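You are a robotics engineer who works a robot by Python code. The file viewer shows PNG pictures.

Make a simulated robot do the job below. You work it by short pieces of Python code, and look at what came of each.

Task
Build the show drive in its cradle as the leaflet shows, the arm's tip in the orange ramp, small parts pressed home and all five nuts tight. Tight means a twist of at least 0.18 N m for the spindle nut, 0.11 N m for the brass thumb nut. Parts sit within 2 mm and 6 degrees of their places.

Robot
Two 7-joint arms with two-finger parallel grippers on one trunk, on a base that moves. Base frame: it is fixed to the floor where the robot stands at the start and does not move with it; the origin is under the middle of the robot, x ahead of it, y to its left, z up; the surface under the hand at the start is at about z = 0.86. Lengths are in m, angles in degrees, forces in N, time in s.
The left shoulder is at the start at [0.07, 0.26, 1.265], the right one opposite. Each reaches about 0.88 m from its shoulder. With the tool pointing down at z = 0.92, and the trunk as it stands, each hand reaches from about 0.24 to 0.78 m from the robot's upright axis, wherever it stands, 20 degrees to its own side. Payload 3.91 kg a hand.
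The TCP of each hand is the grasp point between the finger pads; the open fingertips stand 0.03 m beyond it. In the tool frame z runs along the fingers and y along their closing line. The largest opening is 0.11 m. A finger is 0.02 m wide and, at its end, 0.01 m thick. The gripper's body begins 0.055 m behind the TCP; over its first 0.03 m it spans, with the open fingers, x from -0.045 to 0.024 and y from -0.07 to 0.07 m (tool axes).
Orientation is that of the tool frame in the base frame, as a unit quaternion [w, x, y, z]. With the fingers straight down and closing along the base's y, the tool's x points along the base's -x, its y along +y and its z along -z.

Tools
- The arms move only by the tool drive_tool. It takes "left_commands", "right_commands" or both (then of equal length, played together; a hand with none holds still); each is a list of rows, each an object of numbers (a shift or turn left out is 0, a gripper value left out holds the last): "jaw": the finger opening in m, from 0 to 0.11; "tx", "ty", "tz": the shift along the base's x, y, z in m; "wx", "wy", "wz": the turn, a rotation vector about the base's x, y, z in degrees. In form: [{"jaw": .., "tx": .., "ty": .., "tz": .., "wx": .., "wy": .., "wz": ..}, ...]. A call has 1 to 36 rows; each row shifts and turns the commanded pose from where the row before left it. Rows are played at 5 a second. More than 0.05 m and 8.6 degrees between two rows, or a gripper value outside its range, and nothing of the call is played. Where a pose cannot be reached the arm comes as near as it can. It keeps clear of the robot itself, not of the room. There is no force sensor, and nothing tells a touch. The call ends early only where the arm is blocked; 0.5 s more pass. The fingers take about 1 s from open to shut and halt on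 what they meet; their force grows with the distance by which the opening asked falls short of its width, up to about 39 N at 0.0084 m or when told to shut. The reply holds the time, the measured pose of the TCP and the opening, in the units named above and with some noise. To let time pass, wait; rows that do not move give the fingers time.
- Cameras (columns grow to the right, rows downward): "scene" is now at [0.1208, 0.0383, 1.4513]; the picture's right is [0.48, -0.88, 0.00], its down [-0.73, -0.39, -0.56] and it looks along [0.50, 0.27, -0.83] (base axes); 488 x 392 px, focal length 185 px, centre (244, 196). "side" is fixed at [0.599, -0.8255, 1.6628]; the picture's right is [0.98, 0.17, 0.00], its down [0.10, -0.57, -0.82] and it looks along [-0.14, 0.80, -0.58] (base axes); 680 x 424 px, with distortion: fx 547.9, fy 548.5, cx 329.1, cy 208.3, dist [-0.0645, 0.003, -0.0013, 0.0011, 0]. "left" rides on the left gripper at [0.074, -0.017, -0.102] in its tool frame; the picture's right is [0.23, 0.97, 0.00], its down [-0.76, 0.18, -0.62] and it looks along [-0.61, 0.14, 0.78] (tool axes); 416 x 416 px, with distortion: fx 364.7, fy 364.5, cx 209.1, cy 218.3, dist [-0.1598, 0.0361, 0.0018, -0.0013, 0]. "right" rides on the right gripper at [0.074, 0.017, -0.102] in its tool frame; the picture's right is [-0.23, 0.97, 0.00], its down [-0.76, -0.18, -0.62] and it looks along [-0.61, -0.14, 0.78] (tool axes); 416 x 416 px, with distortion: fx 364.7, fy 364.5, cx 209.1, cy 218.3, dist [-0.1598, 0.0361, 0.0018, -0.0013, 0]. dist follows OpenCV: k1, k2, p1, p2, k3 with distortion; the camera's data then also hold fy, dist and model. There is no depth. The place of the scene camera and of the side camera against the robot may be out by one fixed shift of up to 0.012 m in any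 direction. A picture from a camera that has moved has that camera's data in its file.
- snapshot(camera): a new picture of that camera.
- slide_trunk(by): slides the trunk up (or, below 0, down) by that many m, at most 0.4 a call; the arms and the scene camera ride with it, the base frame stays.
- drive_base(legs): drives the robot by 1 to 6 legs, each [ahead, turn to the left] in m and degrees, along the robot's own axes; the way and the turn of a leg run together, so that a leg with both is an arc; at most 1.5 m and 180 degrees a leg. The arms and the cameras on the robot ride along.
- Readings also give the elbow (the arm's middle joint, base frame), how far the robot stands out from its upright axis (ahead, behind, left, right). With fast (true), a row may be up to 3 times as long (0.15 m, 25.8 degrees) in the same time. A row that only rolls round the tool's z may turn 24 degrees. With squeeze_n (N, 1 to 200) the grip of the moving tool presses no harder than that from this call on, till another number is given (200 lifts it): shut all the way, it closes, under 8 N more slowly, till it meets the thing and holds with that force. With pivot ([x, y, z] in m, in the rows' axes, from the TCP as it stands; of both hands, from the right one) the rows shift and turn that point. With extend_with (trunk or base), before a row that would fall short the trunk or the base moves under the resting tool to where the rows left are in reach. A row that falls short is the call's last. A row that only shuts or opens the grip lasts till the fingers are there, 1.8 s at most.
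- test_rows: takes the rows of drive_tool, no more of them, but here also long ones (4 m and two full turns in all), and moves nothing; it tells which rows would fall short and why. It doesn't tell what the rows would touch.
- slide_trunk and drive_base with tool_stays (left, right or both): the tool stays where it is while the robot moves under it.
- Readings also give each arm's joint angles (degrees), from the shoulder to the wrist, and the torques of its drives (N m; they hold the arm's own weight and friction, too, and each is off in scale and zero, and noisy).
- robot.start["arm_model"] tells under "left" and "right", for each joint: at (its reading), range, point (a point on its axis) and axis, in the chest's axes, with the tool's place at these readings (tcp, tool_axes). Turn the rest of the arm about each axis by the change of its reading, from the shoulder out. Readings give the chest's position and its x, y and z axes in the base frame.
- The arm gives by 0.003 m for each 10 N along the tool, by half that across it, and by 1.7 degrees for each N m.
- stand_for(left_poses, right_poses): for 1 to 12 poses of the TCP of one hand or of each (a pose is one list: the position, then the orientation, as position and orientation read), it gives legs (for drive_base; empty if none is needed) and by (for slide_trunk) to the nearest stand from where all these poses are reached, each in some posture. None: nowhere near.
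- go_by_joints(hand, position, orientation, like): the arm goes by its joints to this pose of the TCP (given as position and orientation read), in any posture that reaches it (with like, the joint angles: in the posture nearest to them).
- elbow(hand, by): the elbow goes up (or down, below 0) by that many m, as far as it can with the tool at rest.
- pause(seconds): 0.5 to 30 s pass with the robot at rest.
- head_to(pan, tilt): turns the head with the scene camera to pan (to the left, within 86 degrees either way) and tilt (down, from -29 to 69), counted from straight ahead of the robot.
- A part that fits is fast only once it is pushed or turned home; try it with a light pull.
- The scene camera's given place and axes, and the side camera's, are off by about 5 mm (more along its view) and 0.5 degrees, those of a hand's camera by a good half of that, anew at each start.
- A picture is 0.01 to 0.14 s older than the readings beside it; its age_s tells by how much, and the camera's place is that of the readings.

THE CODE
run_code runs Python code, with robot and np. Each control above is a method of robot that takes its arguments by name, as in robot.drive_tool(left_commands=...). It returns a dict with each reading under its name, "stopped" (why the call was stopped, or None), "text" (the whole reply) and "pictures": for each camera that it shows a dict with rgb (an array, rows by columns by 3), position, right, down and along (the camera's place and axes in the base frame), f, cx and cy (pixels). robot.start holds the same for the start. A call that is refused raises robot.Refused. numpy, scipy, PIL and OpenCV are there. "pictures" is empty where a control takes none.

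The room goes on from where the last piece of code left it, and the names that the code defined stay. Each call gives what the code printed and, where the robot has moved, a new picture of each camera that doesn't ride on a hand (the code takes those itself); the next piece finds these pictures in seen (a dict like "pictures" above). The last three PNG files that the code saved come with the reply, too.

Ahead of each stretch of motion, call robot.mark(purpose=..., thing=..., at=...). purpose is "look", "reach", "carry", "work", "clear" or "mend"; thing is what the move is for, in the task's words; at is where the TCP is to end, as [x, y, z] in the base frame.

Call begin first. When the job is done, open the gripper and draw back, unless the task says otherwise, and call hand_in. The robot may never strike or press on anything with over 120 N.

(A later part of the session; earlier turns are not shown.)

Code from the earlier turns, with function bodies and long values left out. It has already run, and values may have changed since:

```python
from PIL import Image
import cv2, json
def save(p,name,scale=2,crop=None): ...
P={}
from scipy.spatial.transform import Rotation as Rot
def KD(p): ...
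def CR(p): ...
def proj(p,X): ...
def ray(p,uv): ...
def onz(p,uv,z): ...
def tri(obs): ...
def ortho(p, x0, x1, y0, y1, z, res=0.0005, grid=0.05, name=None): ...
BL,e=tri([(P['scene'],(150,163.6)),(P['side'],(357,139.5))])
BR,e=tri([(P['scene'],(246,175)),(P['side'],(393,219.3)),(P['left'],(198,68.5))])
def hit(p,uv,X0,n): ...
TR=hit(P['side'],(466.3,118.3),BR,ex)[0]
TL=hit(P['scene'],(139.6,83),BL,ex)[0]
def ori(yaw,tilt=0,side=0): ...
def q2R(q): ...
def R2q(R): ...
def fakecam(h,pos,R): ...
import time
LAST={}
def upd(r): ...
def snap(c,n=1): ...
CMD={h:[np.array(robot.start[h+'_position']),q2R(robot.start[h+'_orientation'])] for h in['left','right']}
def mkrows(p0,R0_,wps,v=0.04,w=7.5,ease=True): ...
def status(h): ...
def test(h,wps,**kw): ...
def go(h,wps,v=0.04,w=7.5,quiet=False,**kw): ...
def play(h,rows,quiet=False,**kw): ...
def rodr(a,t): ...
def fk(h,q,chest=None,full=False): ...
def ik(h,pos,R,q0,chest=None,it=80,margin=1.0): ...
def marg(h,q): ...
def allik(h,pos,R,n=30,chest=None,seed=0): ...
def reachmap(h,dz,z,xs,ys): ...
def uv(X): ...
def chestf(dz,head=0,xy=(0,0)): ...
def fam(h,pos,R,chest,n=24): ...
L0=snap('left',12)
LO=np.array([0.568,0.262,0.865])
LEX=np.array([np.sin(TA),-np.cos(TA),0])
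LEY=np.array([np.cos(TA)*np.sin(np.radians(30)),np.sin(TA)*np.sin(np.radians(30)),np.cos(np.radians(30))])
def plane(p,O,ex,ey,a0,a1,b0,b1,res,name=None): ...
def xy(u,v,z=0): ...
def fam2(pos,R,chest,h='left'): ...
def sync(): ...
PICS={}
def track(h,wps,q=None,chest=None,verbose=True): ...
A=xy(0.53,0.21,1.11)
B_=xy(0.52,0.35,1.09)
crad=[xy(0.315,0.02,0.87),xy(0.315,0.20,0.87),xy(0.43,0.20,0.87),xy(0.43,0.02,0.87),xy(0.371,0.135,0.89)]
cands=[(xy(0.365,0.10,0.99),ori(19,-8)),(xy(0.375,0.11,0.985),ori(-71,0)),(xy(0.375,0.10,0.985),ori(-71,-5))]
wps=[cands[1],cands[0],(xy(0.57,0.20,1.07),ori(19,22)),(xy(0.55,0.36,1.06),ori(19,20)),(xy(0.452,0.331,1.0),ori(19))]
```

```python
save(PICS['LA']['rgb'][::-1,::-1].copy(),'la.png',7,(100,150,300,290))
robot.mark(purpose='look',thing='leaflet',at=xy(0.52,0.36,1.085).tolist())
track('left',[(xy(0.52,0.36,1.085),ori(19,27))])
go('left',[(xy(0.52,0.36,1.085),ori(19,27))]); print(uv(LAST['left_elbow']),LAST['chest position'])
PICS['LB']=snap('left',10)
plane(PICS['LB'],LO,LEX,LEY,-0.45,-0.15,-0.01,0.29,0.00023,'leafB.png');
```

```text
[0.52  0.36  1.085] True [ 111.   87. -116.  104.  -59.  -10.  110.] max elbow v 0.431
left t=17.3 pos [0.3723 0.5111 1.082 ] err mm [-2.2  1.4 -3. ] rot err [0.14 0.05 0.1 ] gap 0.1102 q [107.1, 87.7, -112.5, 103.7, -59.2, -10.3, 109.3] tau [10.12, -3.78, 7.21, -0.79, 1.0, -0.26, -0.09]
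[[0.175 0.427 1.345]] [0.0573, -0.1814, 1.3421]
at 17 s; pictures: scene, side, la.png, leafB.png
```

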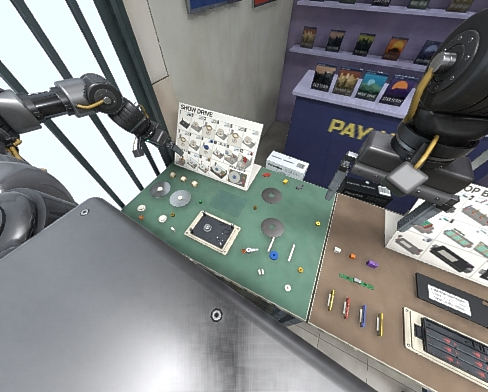

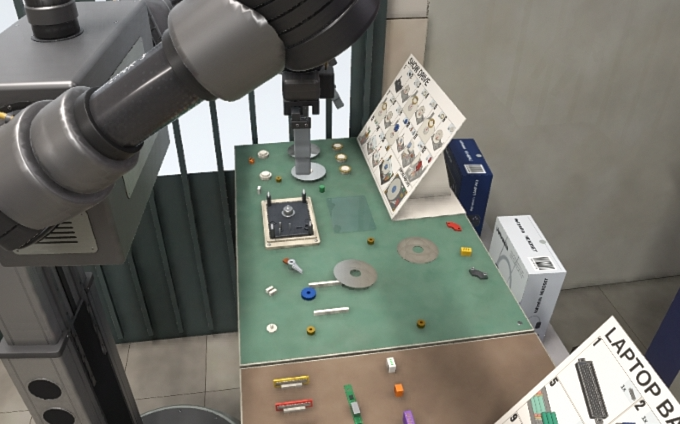

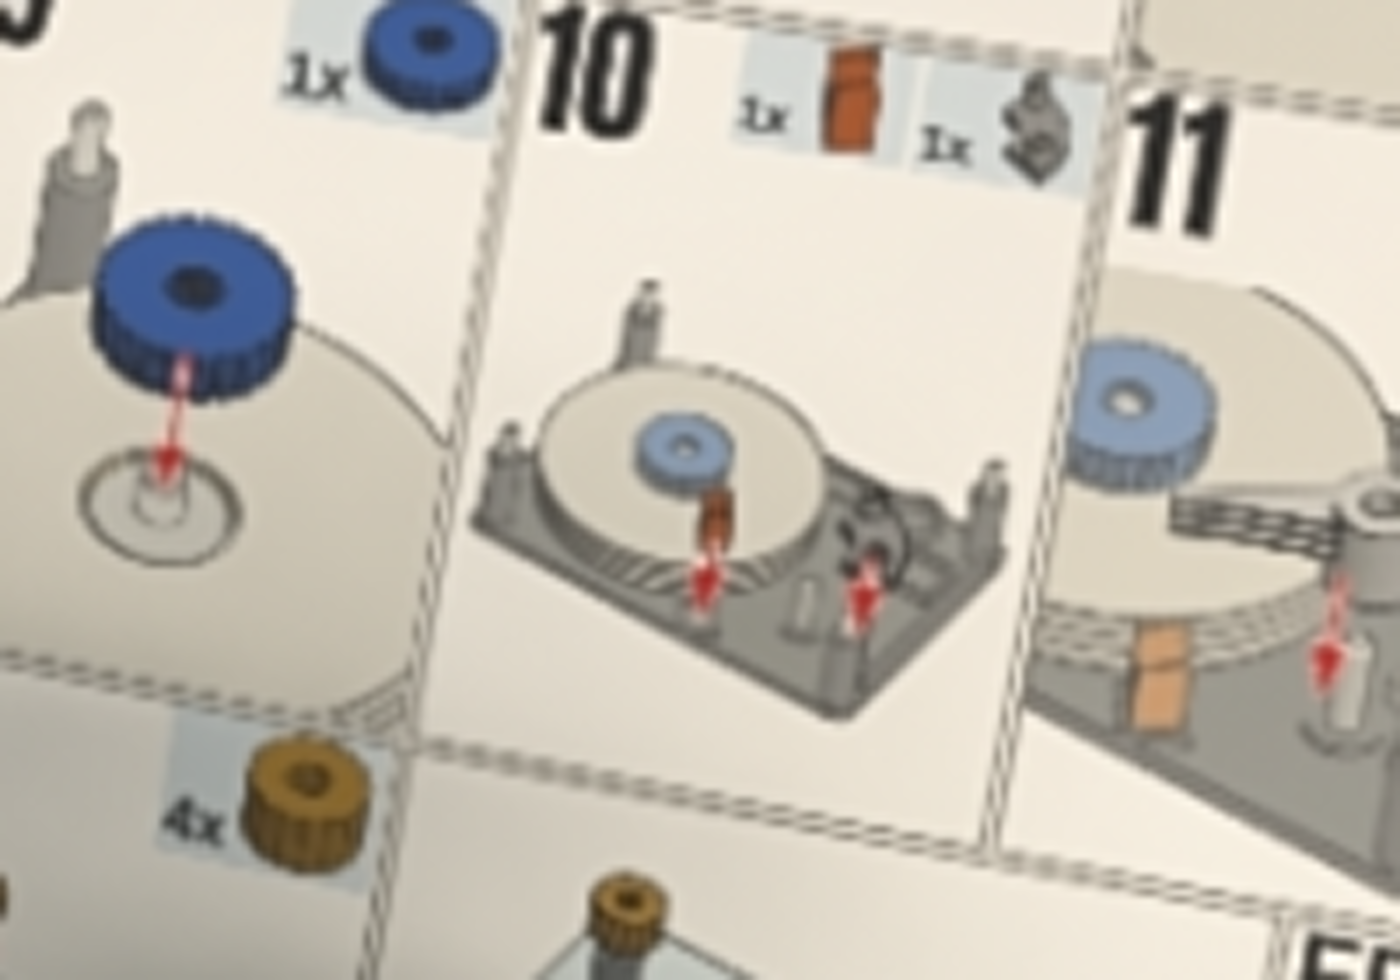

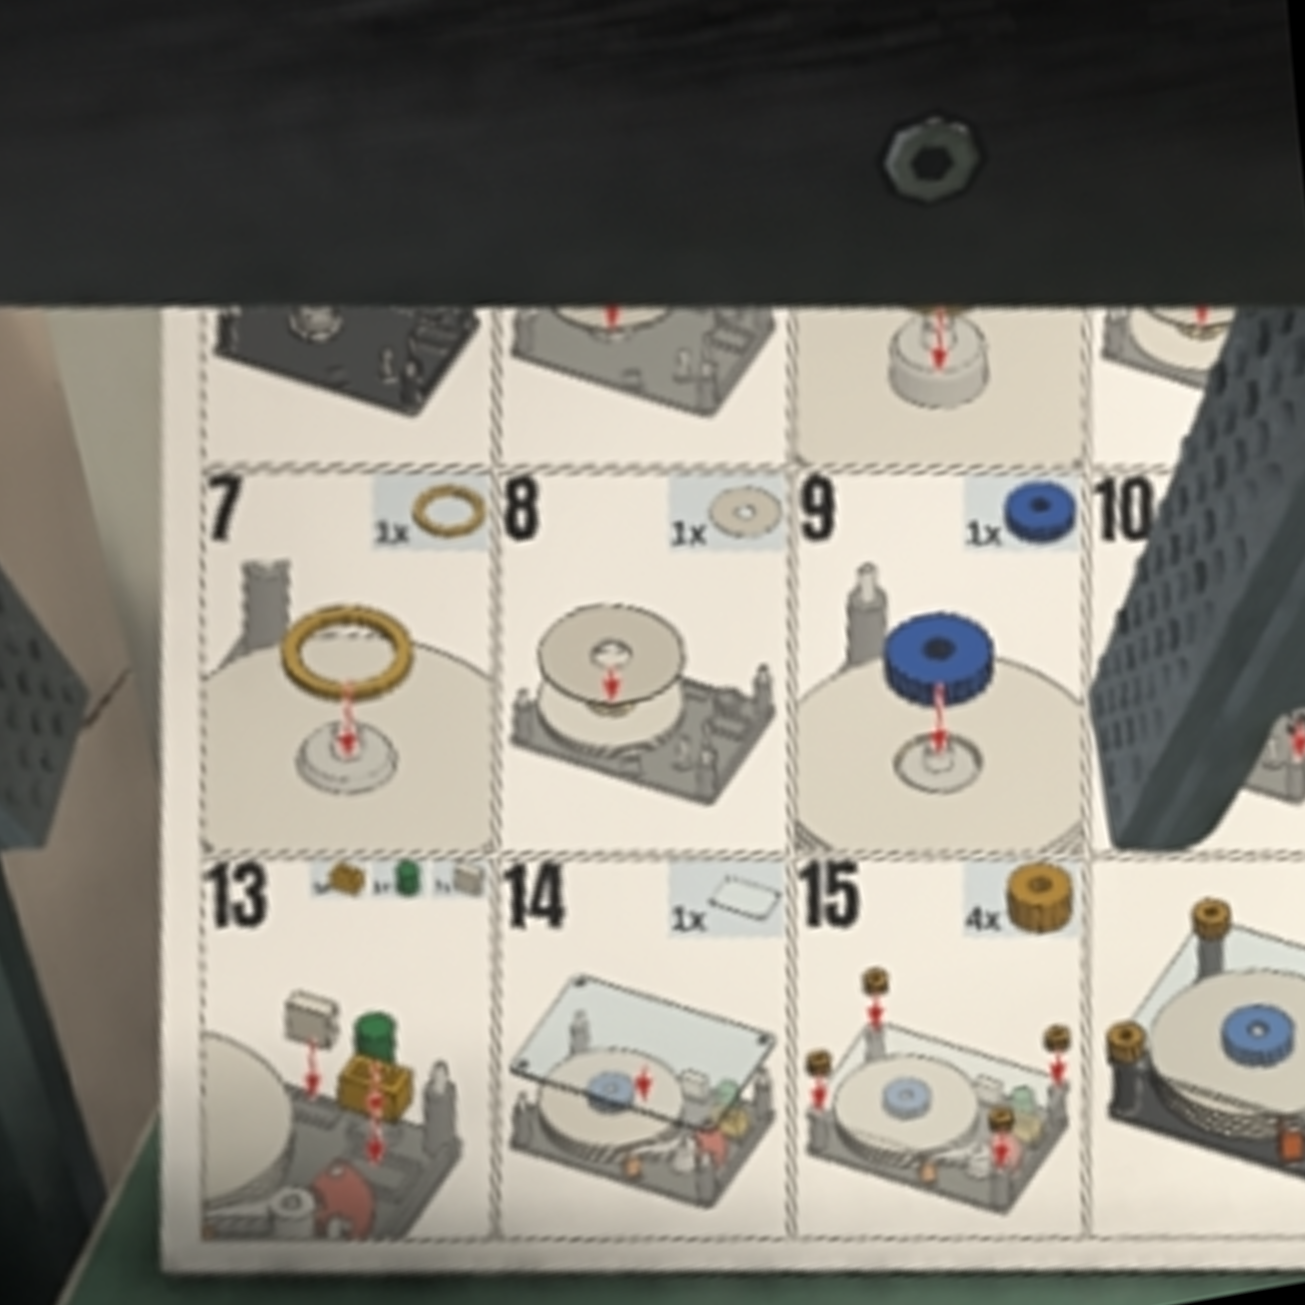

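```python
p=PICS['LB'];print(p['meas'][1].T@(p['position']-p['meas'][0]))
p=PICS['LA'];print(p['meas'][1].T@(p['position']-p['meas'][0]))
V1=(xy(0.375,0.175,0.975),ori(-71,0))
print(proj(fakecam('left',*V1),crad).round(0).tolist())
track('left',[V1])
robot.mark(purpose='look',thing='chassis in its cradle',at=V1[0].tolist())
go('left',[V1]); print(uv(LAST['left_elbow']),LAST['chest position'])
PICS['V1']=snap('left',12)
def gam(p,g=0.6): return (255*(p['rgb']/255.)**g).astype(np.uint8)
save(gam(PICS['V1']),'l.png',3.2,(0,0,416,310))
p=PICS['V1'];print(p['meas'][1].T@(p['position']-p['meas'][0]))
```

```text
[ 0.07237434 -0.01892603 -0.10281172]
[ 0.0736978  -0.01814875 -0.10209881]
[[93.0, 264.0], [109.0, 34.0], [310.0, 81.0], [229.0, 286.0], [185.0, 172.0]]
[0.375 0.175 0.975] True [  95.   66. -123.  129.  -66.  -16.   65.] max elbow v 0.431
left t=20.3 pos [0.296  0.2843 0.973 ] err mm [-1.6 -3.3 -2. ] rot err [ 0.37 -0.27  0.06] gap 0.1102 q [93.5, 65.5, -123.5, 129.7, -65.0, -18.0, 65.8] tau [13.16, 1.32, 4.04, 0.91, -0.03, 0.0, -0.04]
[[0.306 0.373 1.342]] [0.0587, -0.1817, 1.3469]
[ 0.07451819 -0.01733964 -0.10297022]
at 20 s; pictures: scene, side, l.png
```

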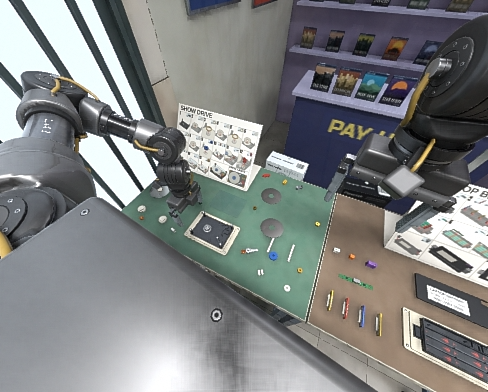

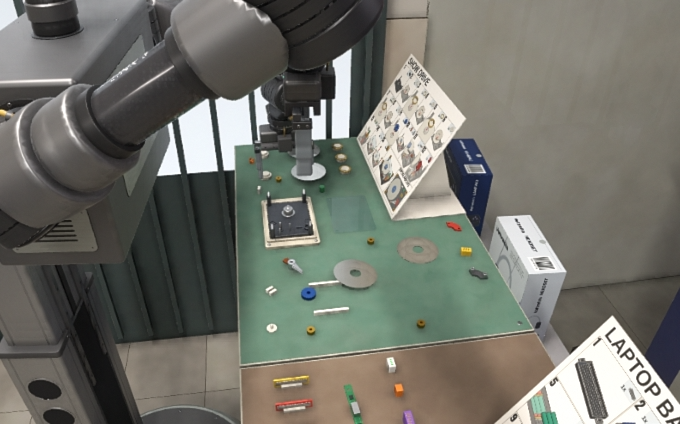

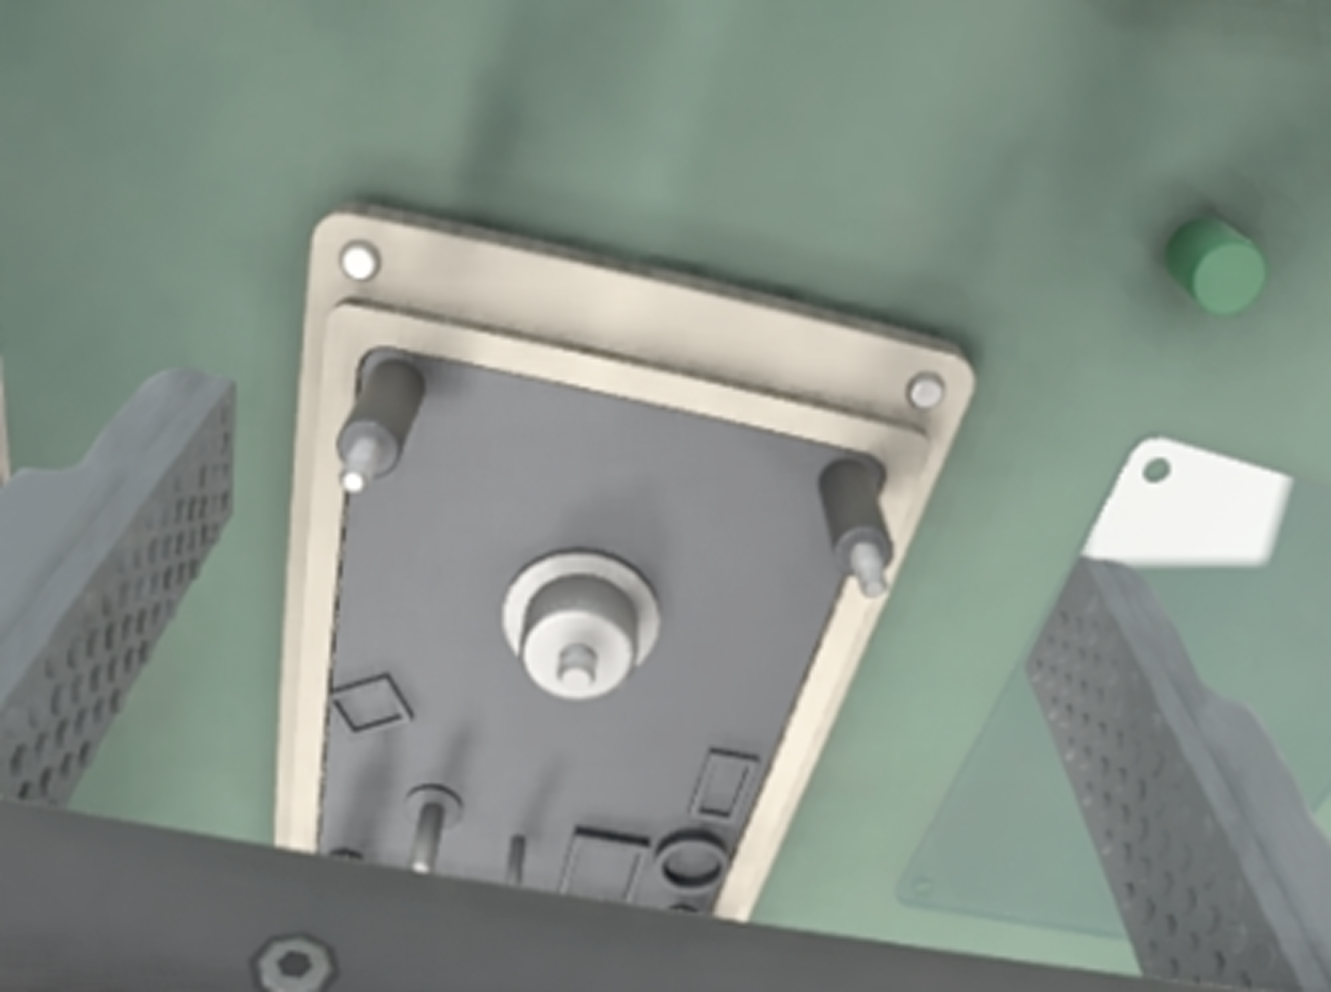

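```python
V2=(xy(0.385,0.10,0.967),ori(-161,0))
print(proj(fakecam('left',*V2),crad).round(0).tolist())
track('left',[V2])
robot.mark(purpose='look',thing='chassis in its cradle',at=V2[0].tolist())
go('left',[V2],w=8.4); print(uv(LAST['left_elbow']),LAST['chest position'])
PICS['V2']=snap('left',12)
save(gam(PICS['V2']),'l.png',3.2,(0,0,416,310))
p=PICS['V2'];print(p['meas'][1].T@(p['position']-p['meas'][0]))
r=upd(robot.pause(seconds=0.5));status('left');p2=snap('left');print(p['position'],p2['position'],p['along'],p2['along'])
```

```text
[[295.0, 223.0], [35.0, 174.0], [31.0, -17.0], [368.0, 64.0], [137.0, 128.0]]
[0.385 0.1   0.967] True [  91.   51. -123.  130.  -64.  -19.  -10.] max elbow v 0.371
left t=23.0 pos [0.331  0.2184 0.9665] err mm [-0.5 -1.5 -0.5] rot err [ 0.    0.   -0.24] gap 0.1102 q [90.5, 51.3, -121.1, 130.4, -65.4, -19.1, -9.6] tau [16.58, 1.94, 3.8, 1.0, 0.07, 0.01, -0.09]
[[0.374 0.313 1.331]] [0.0572, -0.1812, 1.3446]
[ 0.07217092 -0.01815951 -0.1019    ]
left t=23.5 pos [0.331  0.2189 0.9665] err mm [-0.5 -1.  -0.5] rot err [ 0.    0.   -0.11] gap 0.1102 q [90.6, 51.4, -121.1, 130.3, -65.4, -19.1, -9.6] tau [16.03, 1.88, 4.19, 1.25, 0.09, -0.07, -0.05]
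[0.3935 0.2588 1.0684] [0.3947 0.2587 1.0675] [-0.5278 -0.3278 -0.7836] [-0.5271 -0.3306 -0.7829]
at 24 s; pictures: scene, side, l.png
```

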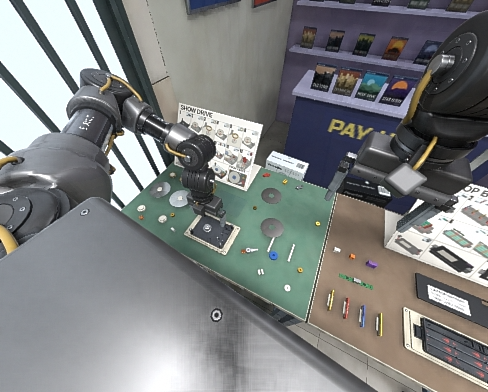

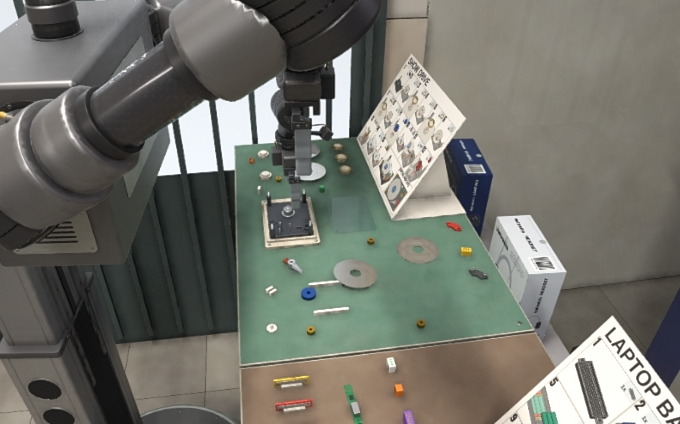

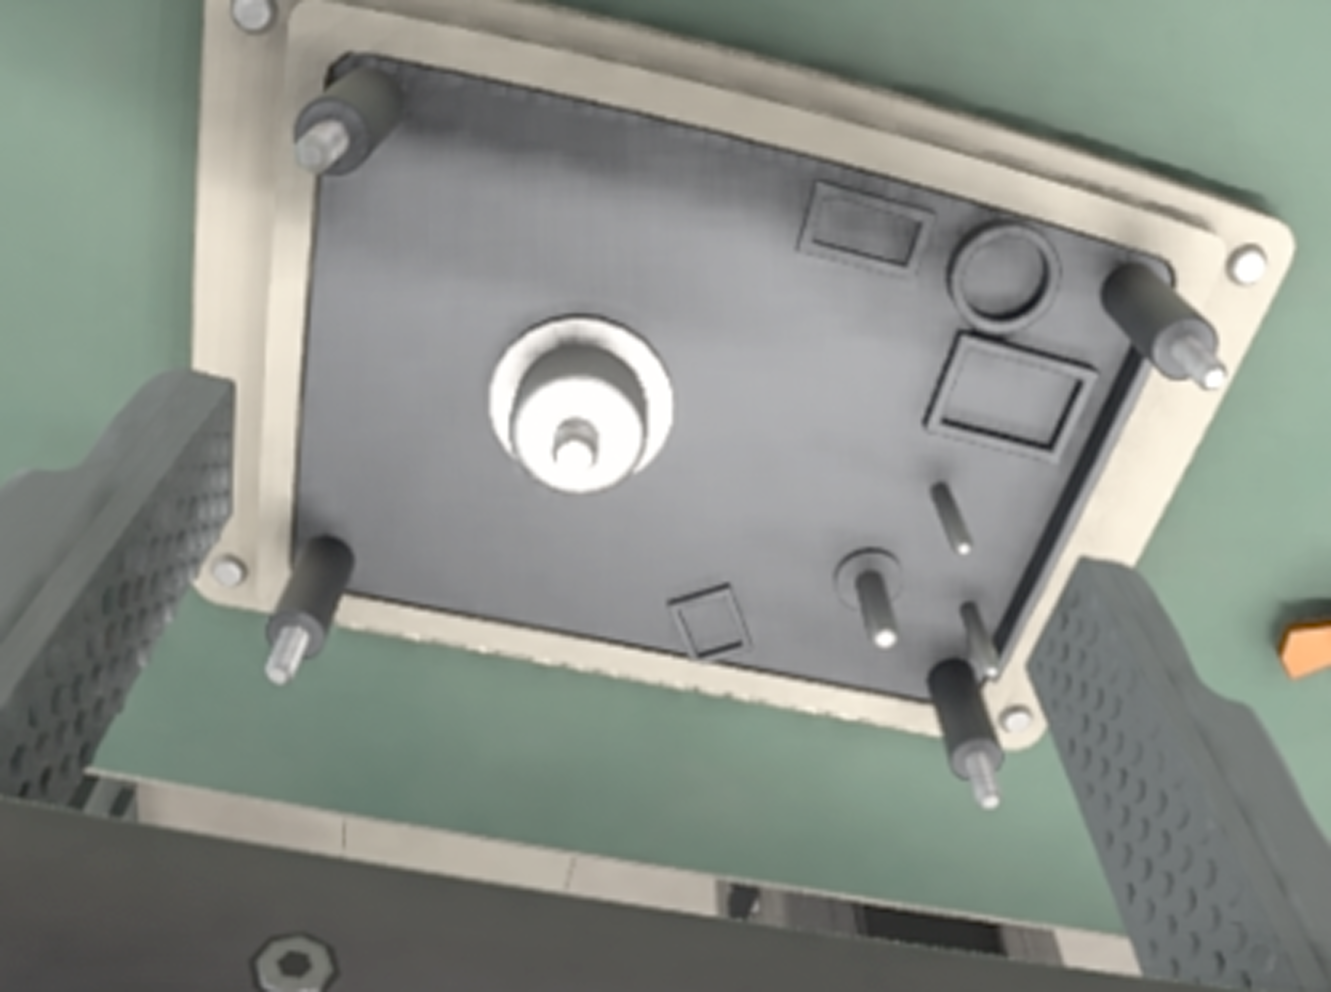

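```python
def tcp_from_cam(p):
    Rt=CR(p).T@CAMN[1]; return p['position']-Rt@CAMN[0],Rt
a_=np.array([[0.2291,0.9734,0.0],[-0.7618,0.1793,-0.6225],[-0.6059,0.1426,0.7826]]);U,S,Vt=np.linalg.svd(a_)
CAMN=(np.array([0.074,-0.017,-0.102]),U@Vt)
g0=cv2.cvtColor(p2['rgb'],cv2.COLOR_RGB2GRAY).astype(np.float32)[:250,70:330]
RS=[]
for i in range(5):
    r=upd(robot.pause(seconds=0.5));p3=snap('left',2);RS.append(p3)
    g=cv2.cvtColor(p3['rgb'],cv2.COLOR_RGB2GRAY).astype(np.float32)[:250,70:330]
    t,Rt=tcp_from_cam(p3);f=fk('left',r['left_joint angles'])
    print(r['left_position'],r['left_orientation'],t.round(4),Rot.from_matrix(Rt@CMD['left'][1].T).as_rotvec(degrees=True).round(2),f[0].round(4),np.round(cv2.phaseCorrelate(g0,g)[0],2),r['chest position'])
g=cv2.cvtColor(PICS['V2']['rgb'],cv2.COLOR_RGB2GRAY).astype(np.float32)[:250,70:330];print(cv2.phaseCorrelate(g0,g),CMD['left'][0])
```

```text
[0.3309, 0.2189, 0.9665] [0.0, 0.986, 0.164, 0.0] [0.3302 0.2188 0.9655] [-0.01 -0.04 -0.16] [0.3311 0.2192 0.9669] [0.1  0.04] [0.0574, -0.1813, 1.3446]
[0.3309, 0.2189, 0.9665] [0.0, 0.986, 0.164, 0.0] [0.3302 0.2188 0.9654] [-0.01 -0.03 -0.16] [0.3311 0.2192 0.9668] [0.12 0.04] [0.0574, -0.1813, 1.3446]
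[0.3309, 0.2189, 0.9665] [0.0, 0.986, 0.164, 0.0] [0.3302 0.2188 0.9654] [-0.01 -0.03 -0.16] [0.3311 0.2192 0.9668] [0.1  0.03] [0.0574, -0.1813, 1.3446]
[0.3309, 0.2189, 0.9665] [0.0, 0.986, 0.164, 0.0] [0.3302 0.2188 0.9654] [-0.01 -0.03 -0.16] [0.3311 0.2192 0.9668] [0.09 0.05] [0.0574, -0.1813, 1.3446]
[0.3309, 0.2189, 0.9665] [0.0, 0.986, 0.164, 0.0] [0.3302 0.2188 0.9654] [-0.01 -0.03 -0.16] [0.3311 0.2192 0.9668] [0.07 0.02] [0.0574, -0.1813, 1.3446]
((-1.2009121977430368, -0.5742693958040093), 0.962219113611292) [0.33146784 0.2198956  0.967     ]
at 26 s; pictures: scene, side
```

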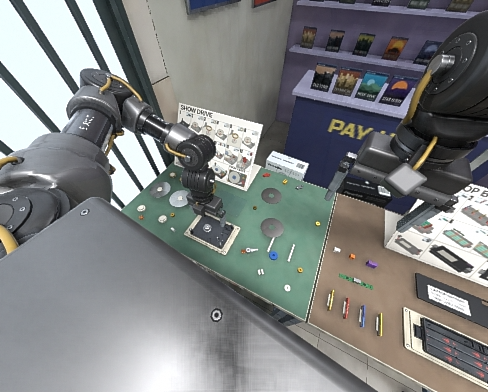

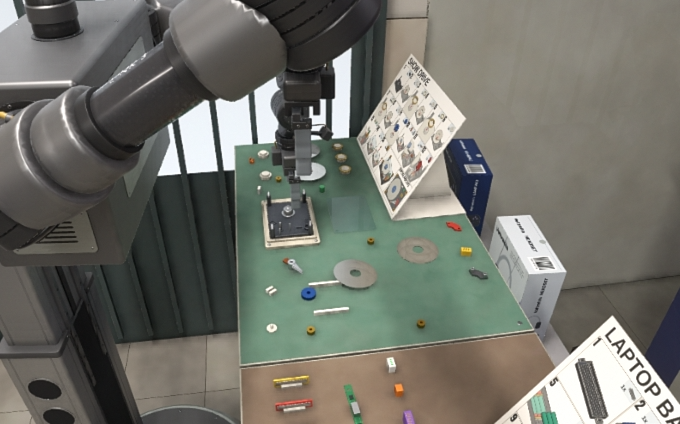

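```python
def ix(pt,s,c=(0,0)): return ((pt[0]+0.5)/s-0.5+c[0],(pt[1]+0.5)/s-0.5+c[1])
f1={'scNL':(358,262),'scFL':(925,391),'stNL':(353,481),'stFL':(875,586),'sp':(576,676),'piv':(421,868),'hub':(578,652),'pivb':(434,806),'ring':(692,856)}
f2={'scFL':(254,11),'scNL':(228,572),'scFR':(1247,266),'scNR':(1017,719),'stFL':(313,153),'stNL':(279,673),'stFR':(1213,378),'stNR':(988,799),'sp':(573,455),'piv':(885,637),'m1':(963,548),'m2':(992,673),'hub':(577,433),'pivb':(869,577),'ring':(1003,276)}
for k in f1:
    X,e=tri([(PICS['V1'],ix(f1[k],3.2)),(PICS['V2'],ix(f2[k],3.2))]); print(k,(uv(X*1000)[0]).round(1),e)
tc=dict(P['left']);tc['position']=CAMN[0];tc['right'],tc['down'],tc['along']=CAMN[1]
print(proj(tc,[[0.01,-0.055,0.03],[-0.01,-0.055,0.03],[0.01,0.055,0.03],[-0.01,0.055,0.03]]))
V2b=snap('left',16);PICS['V2b']=V2b
save(gam(V2b,0.7),'a.png',10,(0,100,100,200));save(gam(V2b,0.7),'b.png',10,(300,150,400,250));save(gam(V2b,1.3),'c.png',12,(140,85,225,170))
```

```text
scNL [317.6 175.  874.8] [array([ 2. , -1.2]), array([0.9, 1.8])]
scFL [422.4 173.5 873.8] [array([ 1.9, -0.7]), array([1.3, 2.2])]
stNL [327.2 154.3 914.5] [array([ 2. , -1.4]), array([0.9, 2. ])]
stFL [413.  153.2 913.6] [array([ 1.9, -0.8]), array([1.4, 2.4])]
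sp [369.3 112.3 898.5] [array([ 1.7, -1.1]), array([1. , 2.1])]
piv [345.2  50.7 896.9] [array([ 1.3, -1.2]), array([0.8, 2. ])]
hub [369.3 112.1 890.4] [array([ 1.7, -1.1]), array([1. , 2.2])]
pivb [345.3  50.9 876.9] [array([ 1.5, -1.2]), array([0.8, 2.1])]
ring [408.3  47.9 877.1] [array([ 1.1, -0.7]), array([0.7, 1.7])]
[[ 75.96117096 114.90249661]
 [ 74.75137576 158.77600782]
 [338.42697953 170.55488054]
 [319.98253572 206.87741118]]
at 26 s; pictures: a.png, b.png, c.png
```

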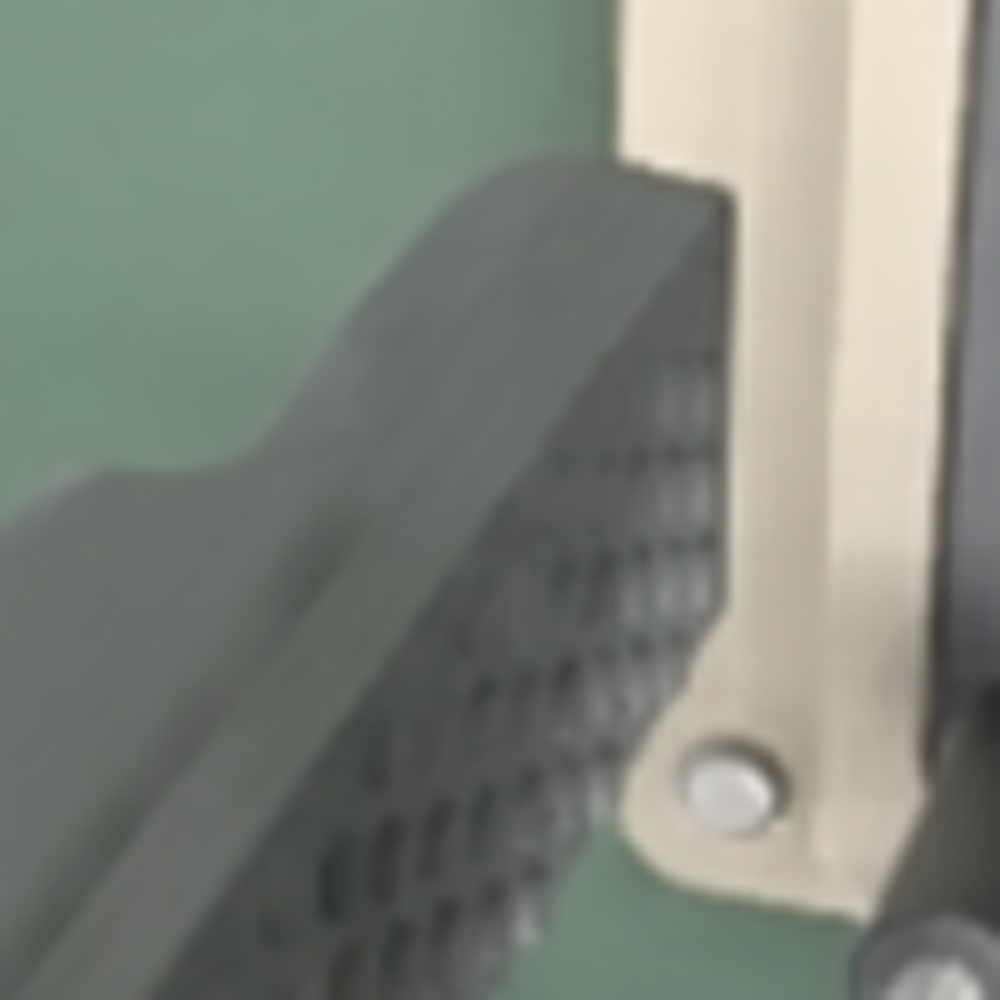

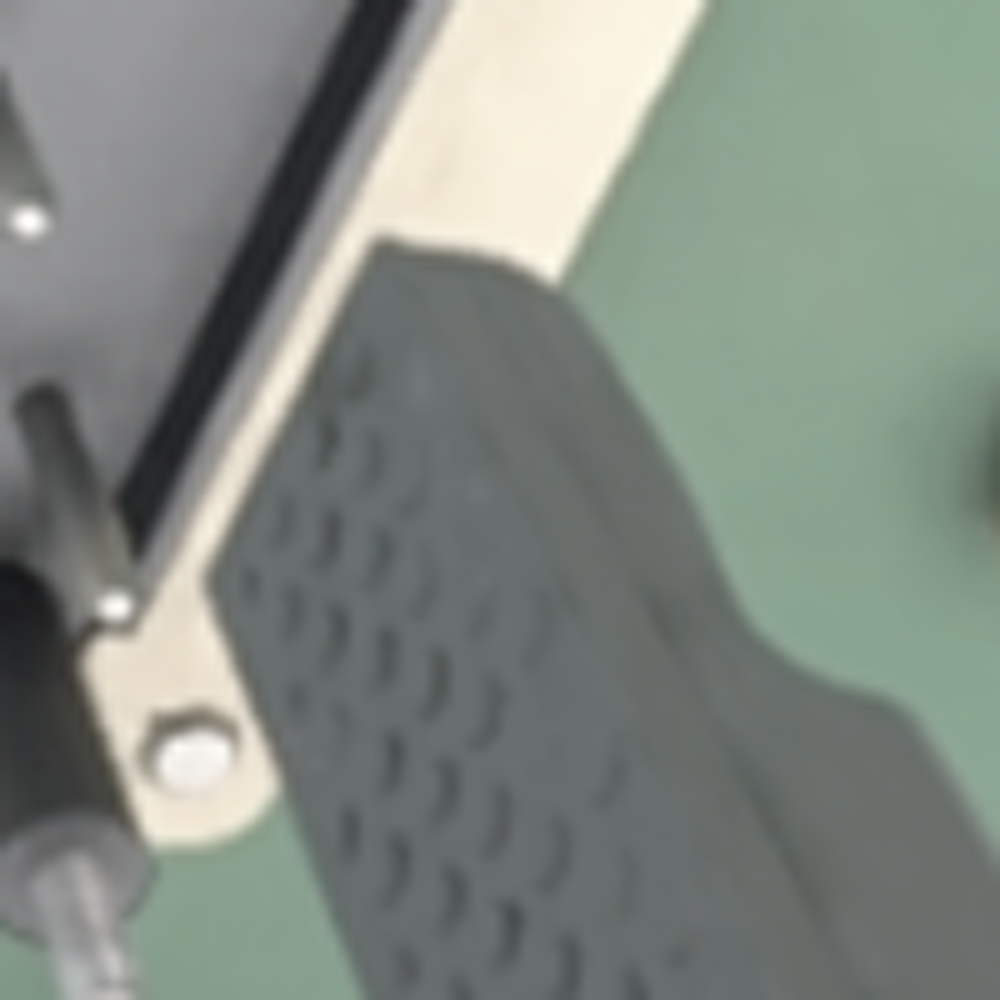

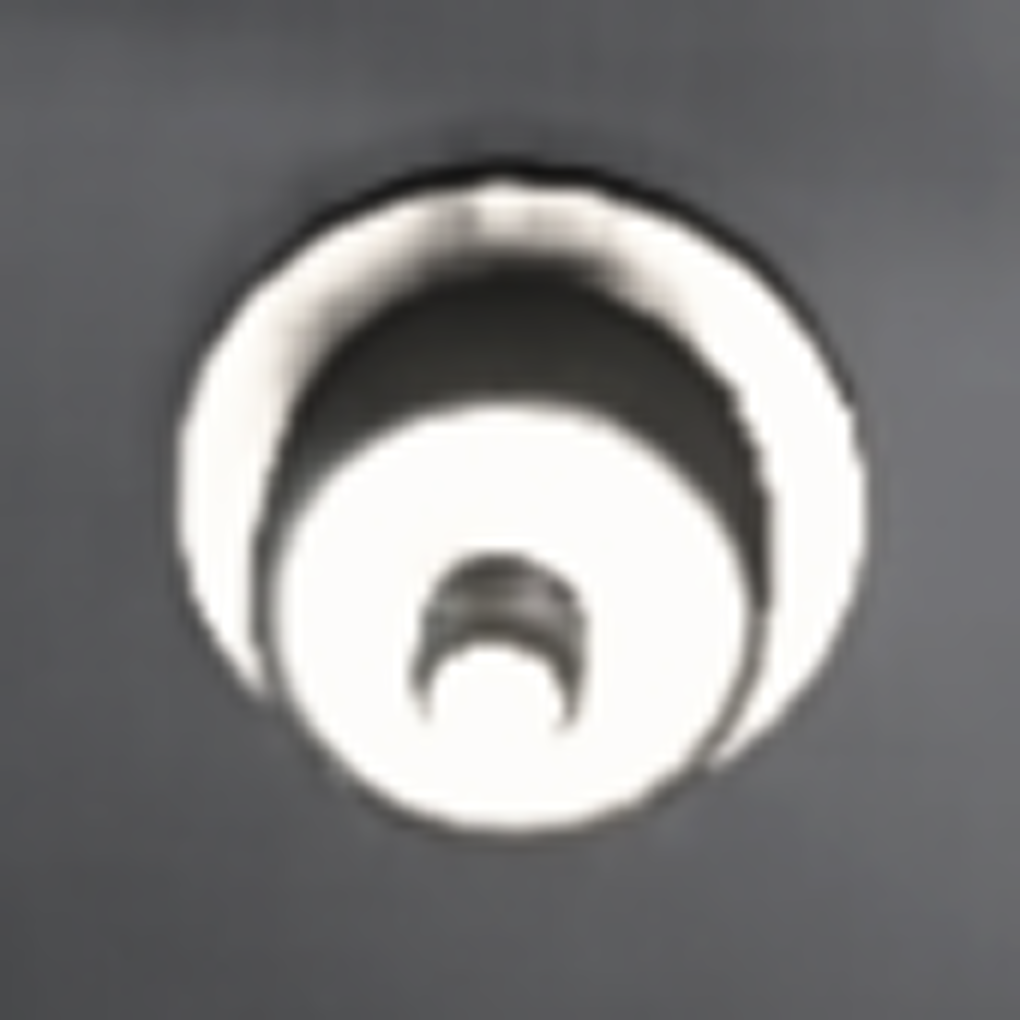

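```python
from scipy.optimize import least_squares
L0['meas']=(np.array(robot.start['left_position']),q2R(robot.start['left_orientation']));PICS['L0']=L0
def prior(p):
    t,Rt=tcp_from_cam(p); m,Rm=p['meas']
    return (t+m)/2,Rot.from_matrix([Rt,Rm]).mean().as_matrix()
# leaflet matches on rectified pictures
sift=cv2.SIFT_create(contrastThreshold=0.02)
res=0.0005;a0,a1,b0,b1=-0.45,0.01,-0.01,0.29
def fingermask(p):
    m=np.ones((416,416),np.uint8)*255
    cv2.fillPoly(m,[np.array([(0,140),(50,108),(80,112),(80,165),(28,245),(200,268),(355,295),(314,207),(333,166),(362,170),(385,212),(416,230),(416,416),(0,416)])],0)
    return m
KP={}
for n in ['L0','L1','LA','LB']:
    im=plane(PICS[n],LO,LEX,LEY,a0,a1,b0,b1,res)
    q=dict(PICS[n]);q['rgb']=fingermask(q);mk=plane(q,LO,LEX,LEY,a0,a1,b0,b1,res)
    mk=cv2.erode((mk>250).astype(np.uint8)*255,np.ones((13,13)))
    KP[n]=(cv2.cvtColor(im,cv2.COLOR_RGB2GRAY),mk)
def lf2px(n,c,r):
    return proj(PICS[n],LO+(a0+c*res)*LEX+(b1-r*res)*LEY)[0]
OBS=[]
pts=cv2.goodFeaturesToTrack(KP['LA'][0],150,0.03,18,mask=KP['LA'][1]).reshape(-1,2)
for i,(c,r) in enumerate(pts):
    c=int(c);r=int(r);w=14
    if c<50 or r<50 or c>KP['LA'][0].shape[1]-50 or r>KP['LA'][0].shape[0]-50: continue
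    T=cv2.GaussianBlur(KP['LA'][0],(0,0),1.0)[r-w:r+w+1,c-w:c+w+1];o=[]
    for n in ['L0','L1','LB']:
        I=cv2.GaussianBlur(KP[n][0],(0,0),0.7)[r-w-24:r+w+25,c-w-24:c+w+25]
        M=cv2.matchTemplate(I,T,cv2.TM_CCOEFF_NORMED);_,mx,_,l=cv2.minMaxLoc(M)
        if mx>0.9 and 0<l[0]<48 and 0<l[1]<48:
            dx=(M[l[1],l[0]-1]-M[l[1],l[0]+1])/(2*(M[l[1],l[0]-1]-2*mx+M[l[1],l[0]+1]));dy=(M[l[1]-1,l[0]]-M[l[1]+1,l[0]])/(2*(M[l[1]-1,l[0]]-2*mx+M[l[1]+1,l[0]]))
            cc,rr=c+l[0]-24+dx,r+l[1]-24+dy
            if KP[n][1][int(rr),int(cc)]: o.append((n,'lf%d'%i,lf2px(n,cc,rr),0.4))
    if o: OBS+=o+[('LA','lf%d'%i,lf2px('LA',c,r),0.4)]
print(len(OBS),{n:sum(o[0]==n for o in OBS) for n in KP})
for k in f1: OBS.append(('V1',k,np.array(ix(f1[k],3.2)),0.4));OBS.append(('V2',k,np.array(ix(f2[k],3.2)),0.4))
FING=np.array([(73.0,118.3),(72.3,160.3),(337.2,173.0),(319.9,207.3)])
def mkcam(t,R,ext,base=None):
    p=dict(base if base is not None else P['left']); p['position']=t+R@(CAMN[0]+ext[:3])
    M=CAMN[1]@Rot.from_rotvec(ext[3:6]).as_matrix().T@R.T; p['right'],p['down'],p['along']=M; p['tcp']=(t,R)
    return p
SIG={n:(0.0005,0.12) for n in PICS};SIG.update(LA=(0.001,0.2),LB=(0.001,0.2),V1=(0.001,0.2),V2=(0.0007,0.15))
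def BA(OBS,verbose=True):
    vs=sorted({o[0] for o in OBS});ids=sorted({o[1] for o in OBS});pr={v:prior(PICS[v]) for v in vs}
    X0=np.array([tri([(PICS[o[0]],o[2]) for o in OBS if o[1]==i])[0] for i in ids])
    per={v:([ids.index(o[1]) for o in OBS if o[0]==v],np.array([o[2] for o in OBS if o[0]==v]),np.array([o[3] for o in OBS if o[0]==v])) for v in vs}
    def un(x):
        ext=np.r_[x[:3]*1e-3,np.radians(x[3:6])];cams={}
        for i,v in enumerate(vs):
            d=x[8+6*i:14+6*i];cams[v]=mkcam(pr[v][0]+d[:3]*1e-3,Rot.from_rotvec(d[3:],degrees=True).as_matrix()@pr[v][1],ext,PICS[v])
        return ext,cams,X0+x[8+6*len(vs):].reshape(-1,3)*1e-3
    def f(x):
        ext,cams,X=un(x);r=[x[:3]/2.0,x[3:6]/0.3,[x[6]/0.5,x[7]/0.4]]
        for i,v in enumerate(vs):
            d=x[8+6*i:14+6*i];s=SIG.get(v,(0.0005,0.12));r+=[d[:3]*1e-3/s[0],d[3:]/s[1]]
            ii,u,sg=per[v];r.append(((proj(cams[v],X[ii])-u)/sg[:,None]).ravel())
        w=0.0095+x[6]*1e-3;z=0.03+x[7]*1e-3
        r.append(((proj(mkcam(np.zeros(3),np.eye(3),ext),[[w,-0.055,z],[-w,-0.055,z],[w,0.055,z],[-w,0.055,z]])-FING)/0.35).ravel())
        return np.concatenate(r)
    s=least_squares(f,np.zeros(8+6*len(vs)+3*len(ids)),loss='soft_l1',f_scale=2.0,max_nfev=25)
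    ext,cams,X=un(s.x);C=np.linalg.inv(s.jac.T@s.jac)
    if verbose:
        print('ext',s.x[:8].round(2),'sd',np.sqrt(np.diag(C))[:8].round(2),'rms',np.sqrt(np.mean(s.fun**2)).round(2),'fing',(s.fun[-8:]*0.35).round(2))
        for i,v in enumerate(vs): print(v,s.x[8+6*i:14+6*i].round(2))
    return ext,cams,dict(zip(ids,X))
t=time.time();EXT,CAMS,XP=BA(OBS);print(time.time()-t)
for k in f1: print(k,uv(XP[k]*1000)[0].round(1))
```

```text
239 {'L0': 38, 'L1': 42, 'LA': 99, 'LB': 60}
ext [ 0.12  0.4   1.25 -0.19  0.08  0.16 -0.03 -0.08] sd [0.49 0.44 0.51 0.13 0.21 0.1  0.09 0.39] rms 1.15 fing [ 0.06  0.08 -0.06 -0.2   0.03 -0.09 -0.09  0.18]
L0 [ 0.05 -0.02  0.13  0.07 -0.01 -0.01]
L1 [ 0.11 -0.05 -0.18  0.    0.01 -0.03]
LA [-0.88  0.51  0.13 -0.14  0.06 -0.05]
LB [ 0.14 -0.25  0.08 -0.15 -0.12  0.11]
V1 [ 0.41  0.66 -0.12  0.01 -0.03 -0.05]
V2 [-0.2  -0.31  0.06 -0.    0.02  0.05]
13.057617425918579
scNL [318.3 174.5 871.3]
scFL [423.9 173.  870.8]
stNL [327.8 153.6 911.5]
stFL [414.3 152.5 910.9]
sp [370.3 111.2 895.4]
piv [345.9  49.1 893.7]
hub [370.3 111.1 887.3]
pivb [346.   49.3 873.6]
ring [409.4  46.2 873.9]
at 26 s; pictures: none, as the robot has not moved
```

```python
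def cal(p):
    t,R=prior(p); return mkcam(t,R,EXT,p)
CA=np.radians(18.22); CO=XP['hub'].copy();CO[2]=0
CX=np.array([np.sin(CA),-np.cos(CA),0]);CY=np.array([np.cos(CA),np.sin(CA),0]);CZ=np.array([0,0,1.])
def W(x,y,z): return CO+(x*CX+y*CY+z*CZ)*1e-3     # chassis mm -> world m
def Cc(X):
    X=np.atleast_2d(X)-CO; return np.c_[X@CX,X@CY,X[:,2]]*1e3
def top(p,z,x0,x1,y0,y1,res=0.1,g=1.0,grid=10,name=None,lo=0,hi=255,marks=None):
    im=plane(p,W(0,0,z),CX,CY,x0*1e-3,x1*1e-3,y0*1e-3,y1*1e-3,res*1e-3)
    im=np.ascontiguousarray((255*np.clip((im.astype(float)-lo)/(hi-lo),0,1)**g).astype(np.uint8))
    if grid:
        for x in np.arange(np.ceil(x0/grid)*grid,x1,grid):
            c=int(round((x-x0)/res));cv2.putText(im,'%g'%x,(c-10,12),0,0.4,(255,255,0),1)
            for y in np.arange(np.ceil(y0/grid)*grid,y1,grid):
                cv2.drawMarker(im,(c,int(round((y1-y)/res))),(255,0,255),cv2.MARKER_CROSS,5,1)
        for y in np.arange(np.ceil(y0/grid)*grid,y1,grid):
            cv2.putText(im,'%g'%y,(0,int(round((y1-y)/res))+4),0,0.4,(255,255,0),1)
    for m in marks or []:
        cv2.polylines(im,[np.round(np.c_[(m[:,0]-x0)/res,(y1-m[:,1])/res]*16).astype(np.int32)],False,(255,0,0),1,cv2.LINE_AA,4)
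    if name: Image.fromarray(im).save(name)
    return im
for k in f1: print(k,Cc(XP[k])[0].round(1))
for k,z in [('scFR',871),('scNR',871),('stFR',911.2),('stNR',911.2)]: print(k,Cc(onz(CAMS['V2'],ix(f2[k],3.2),z*1e-3))[0].round(1))
top(CAMS['V2'],873.7,15,105,-60,60,0.1,name='a.png',lo=20,hi=150);top(CAMS['V1'],873.7,15,105,-60,60,0.1,name='b.png',lo=20,hi=150);
```

```text
scNL [-62.7 -52.9 871.3]
scFL [-62.6  52.7 870.8]
stNL [-42.  -43.1 911.5]
stFL [-42.   43.5 910.9]
sp [-2.000e-01 -0.000e+00  8.954e+02]
piv [ 62.3 -23.6 893.7]
hub [  0.    0.  887.3]
pivb [ 62.1 -23.5 873.6]
ring [ 64.4  40.  873.9]
scFR [107.1  53.3 871. ]
scNR [107.6 -52.  871. ]
stFR [ 87.2  43.5 911.2]
stNR [ 87.1 -42.7 911.2]
at 26 s; pictures: a.png, b.png
```

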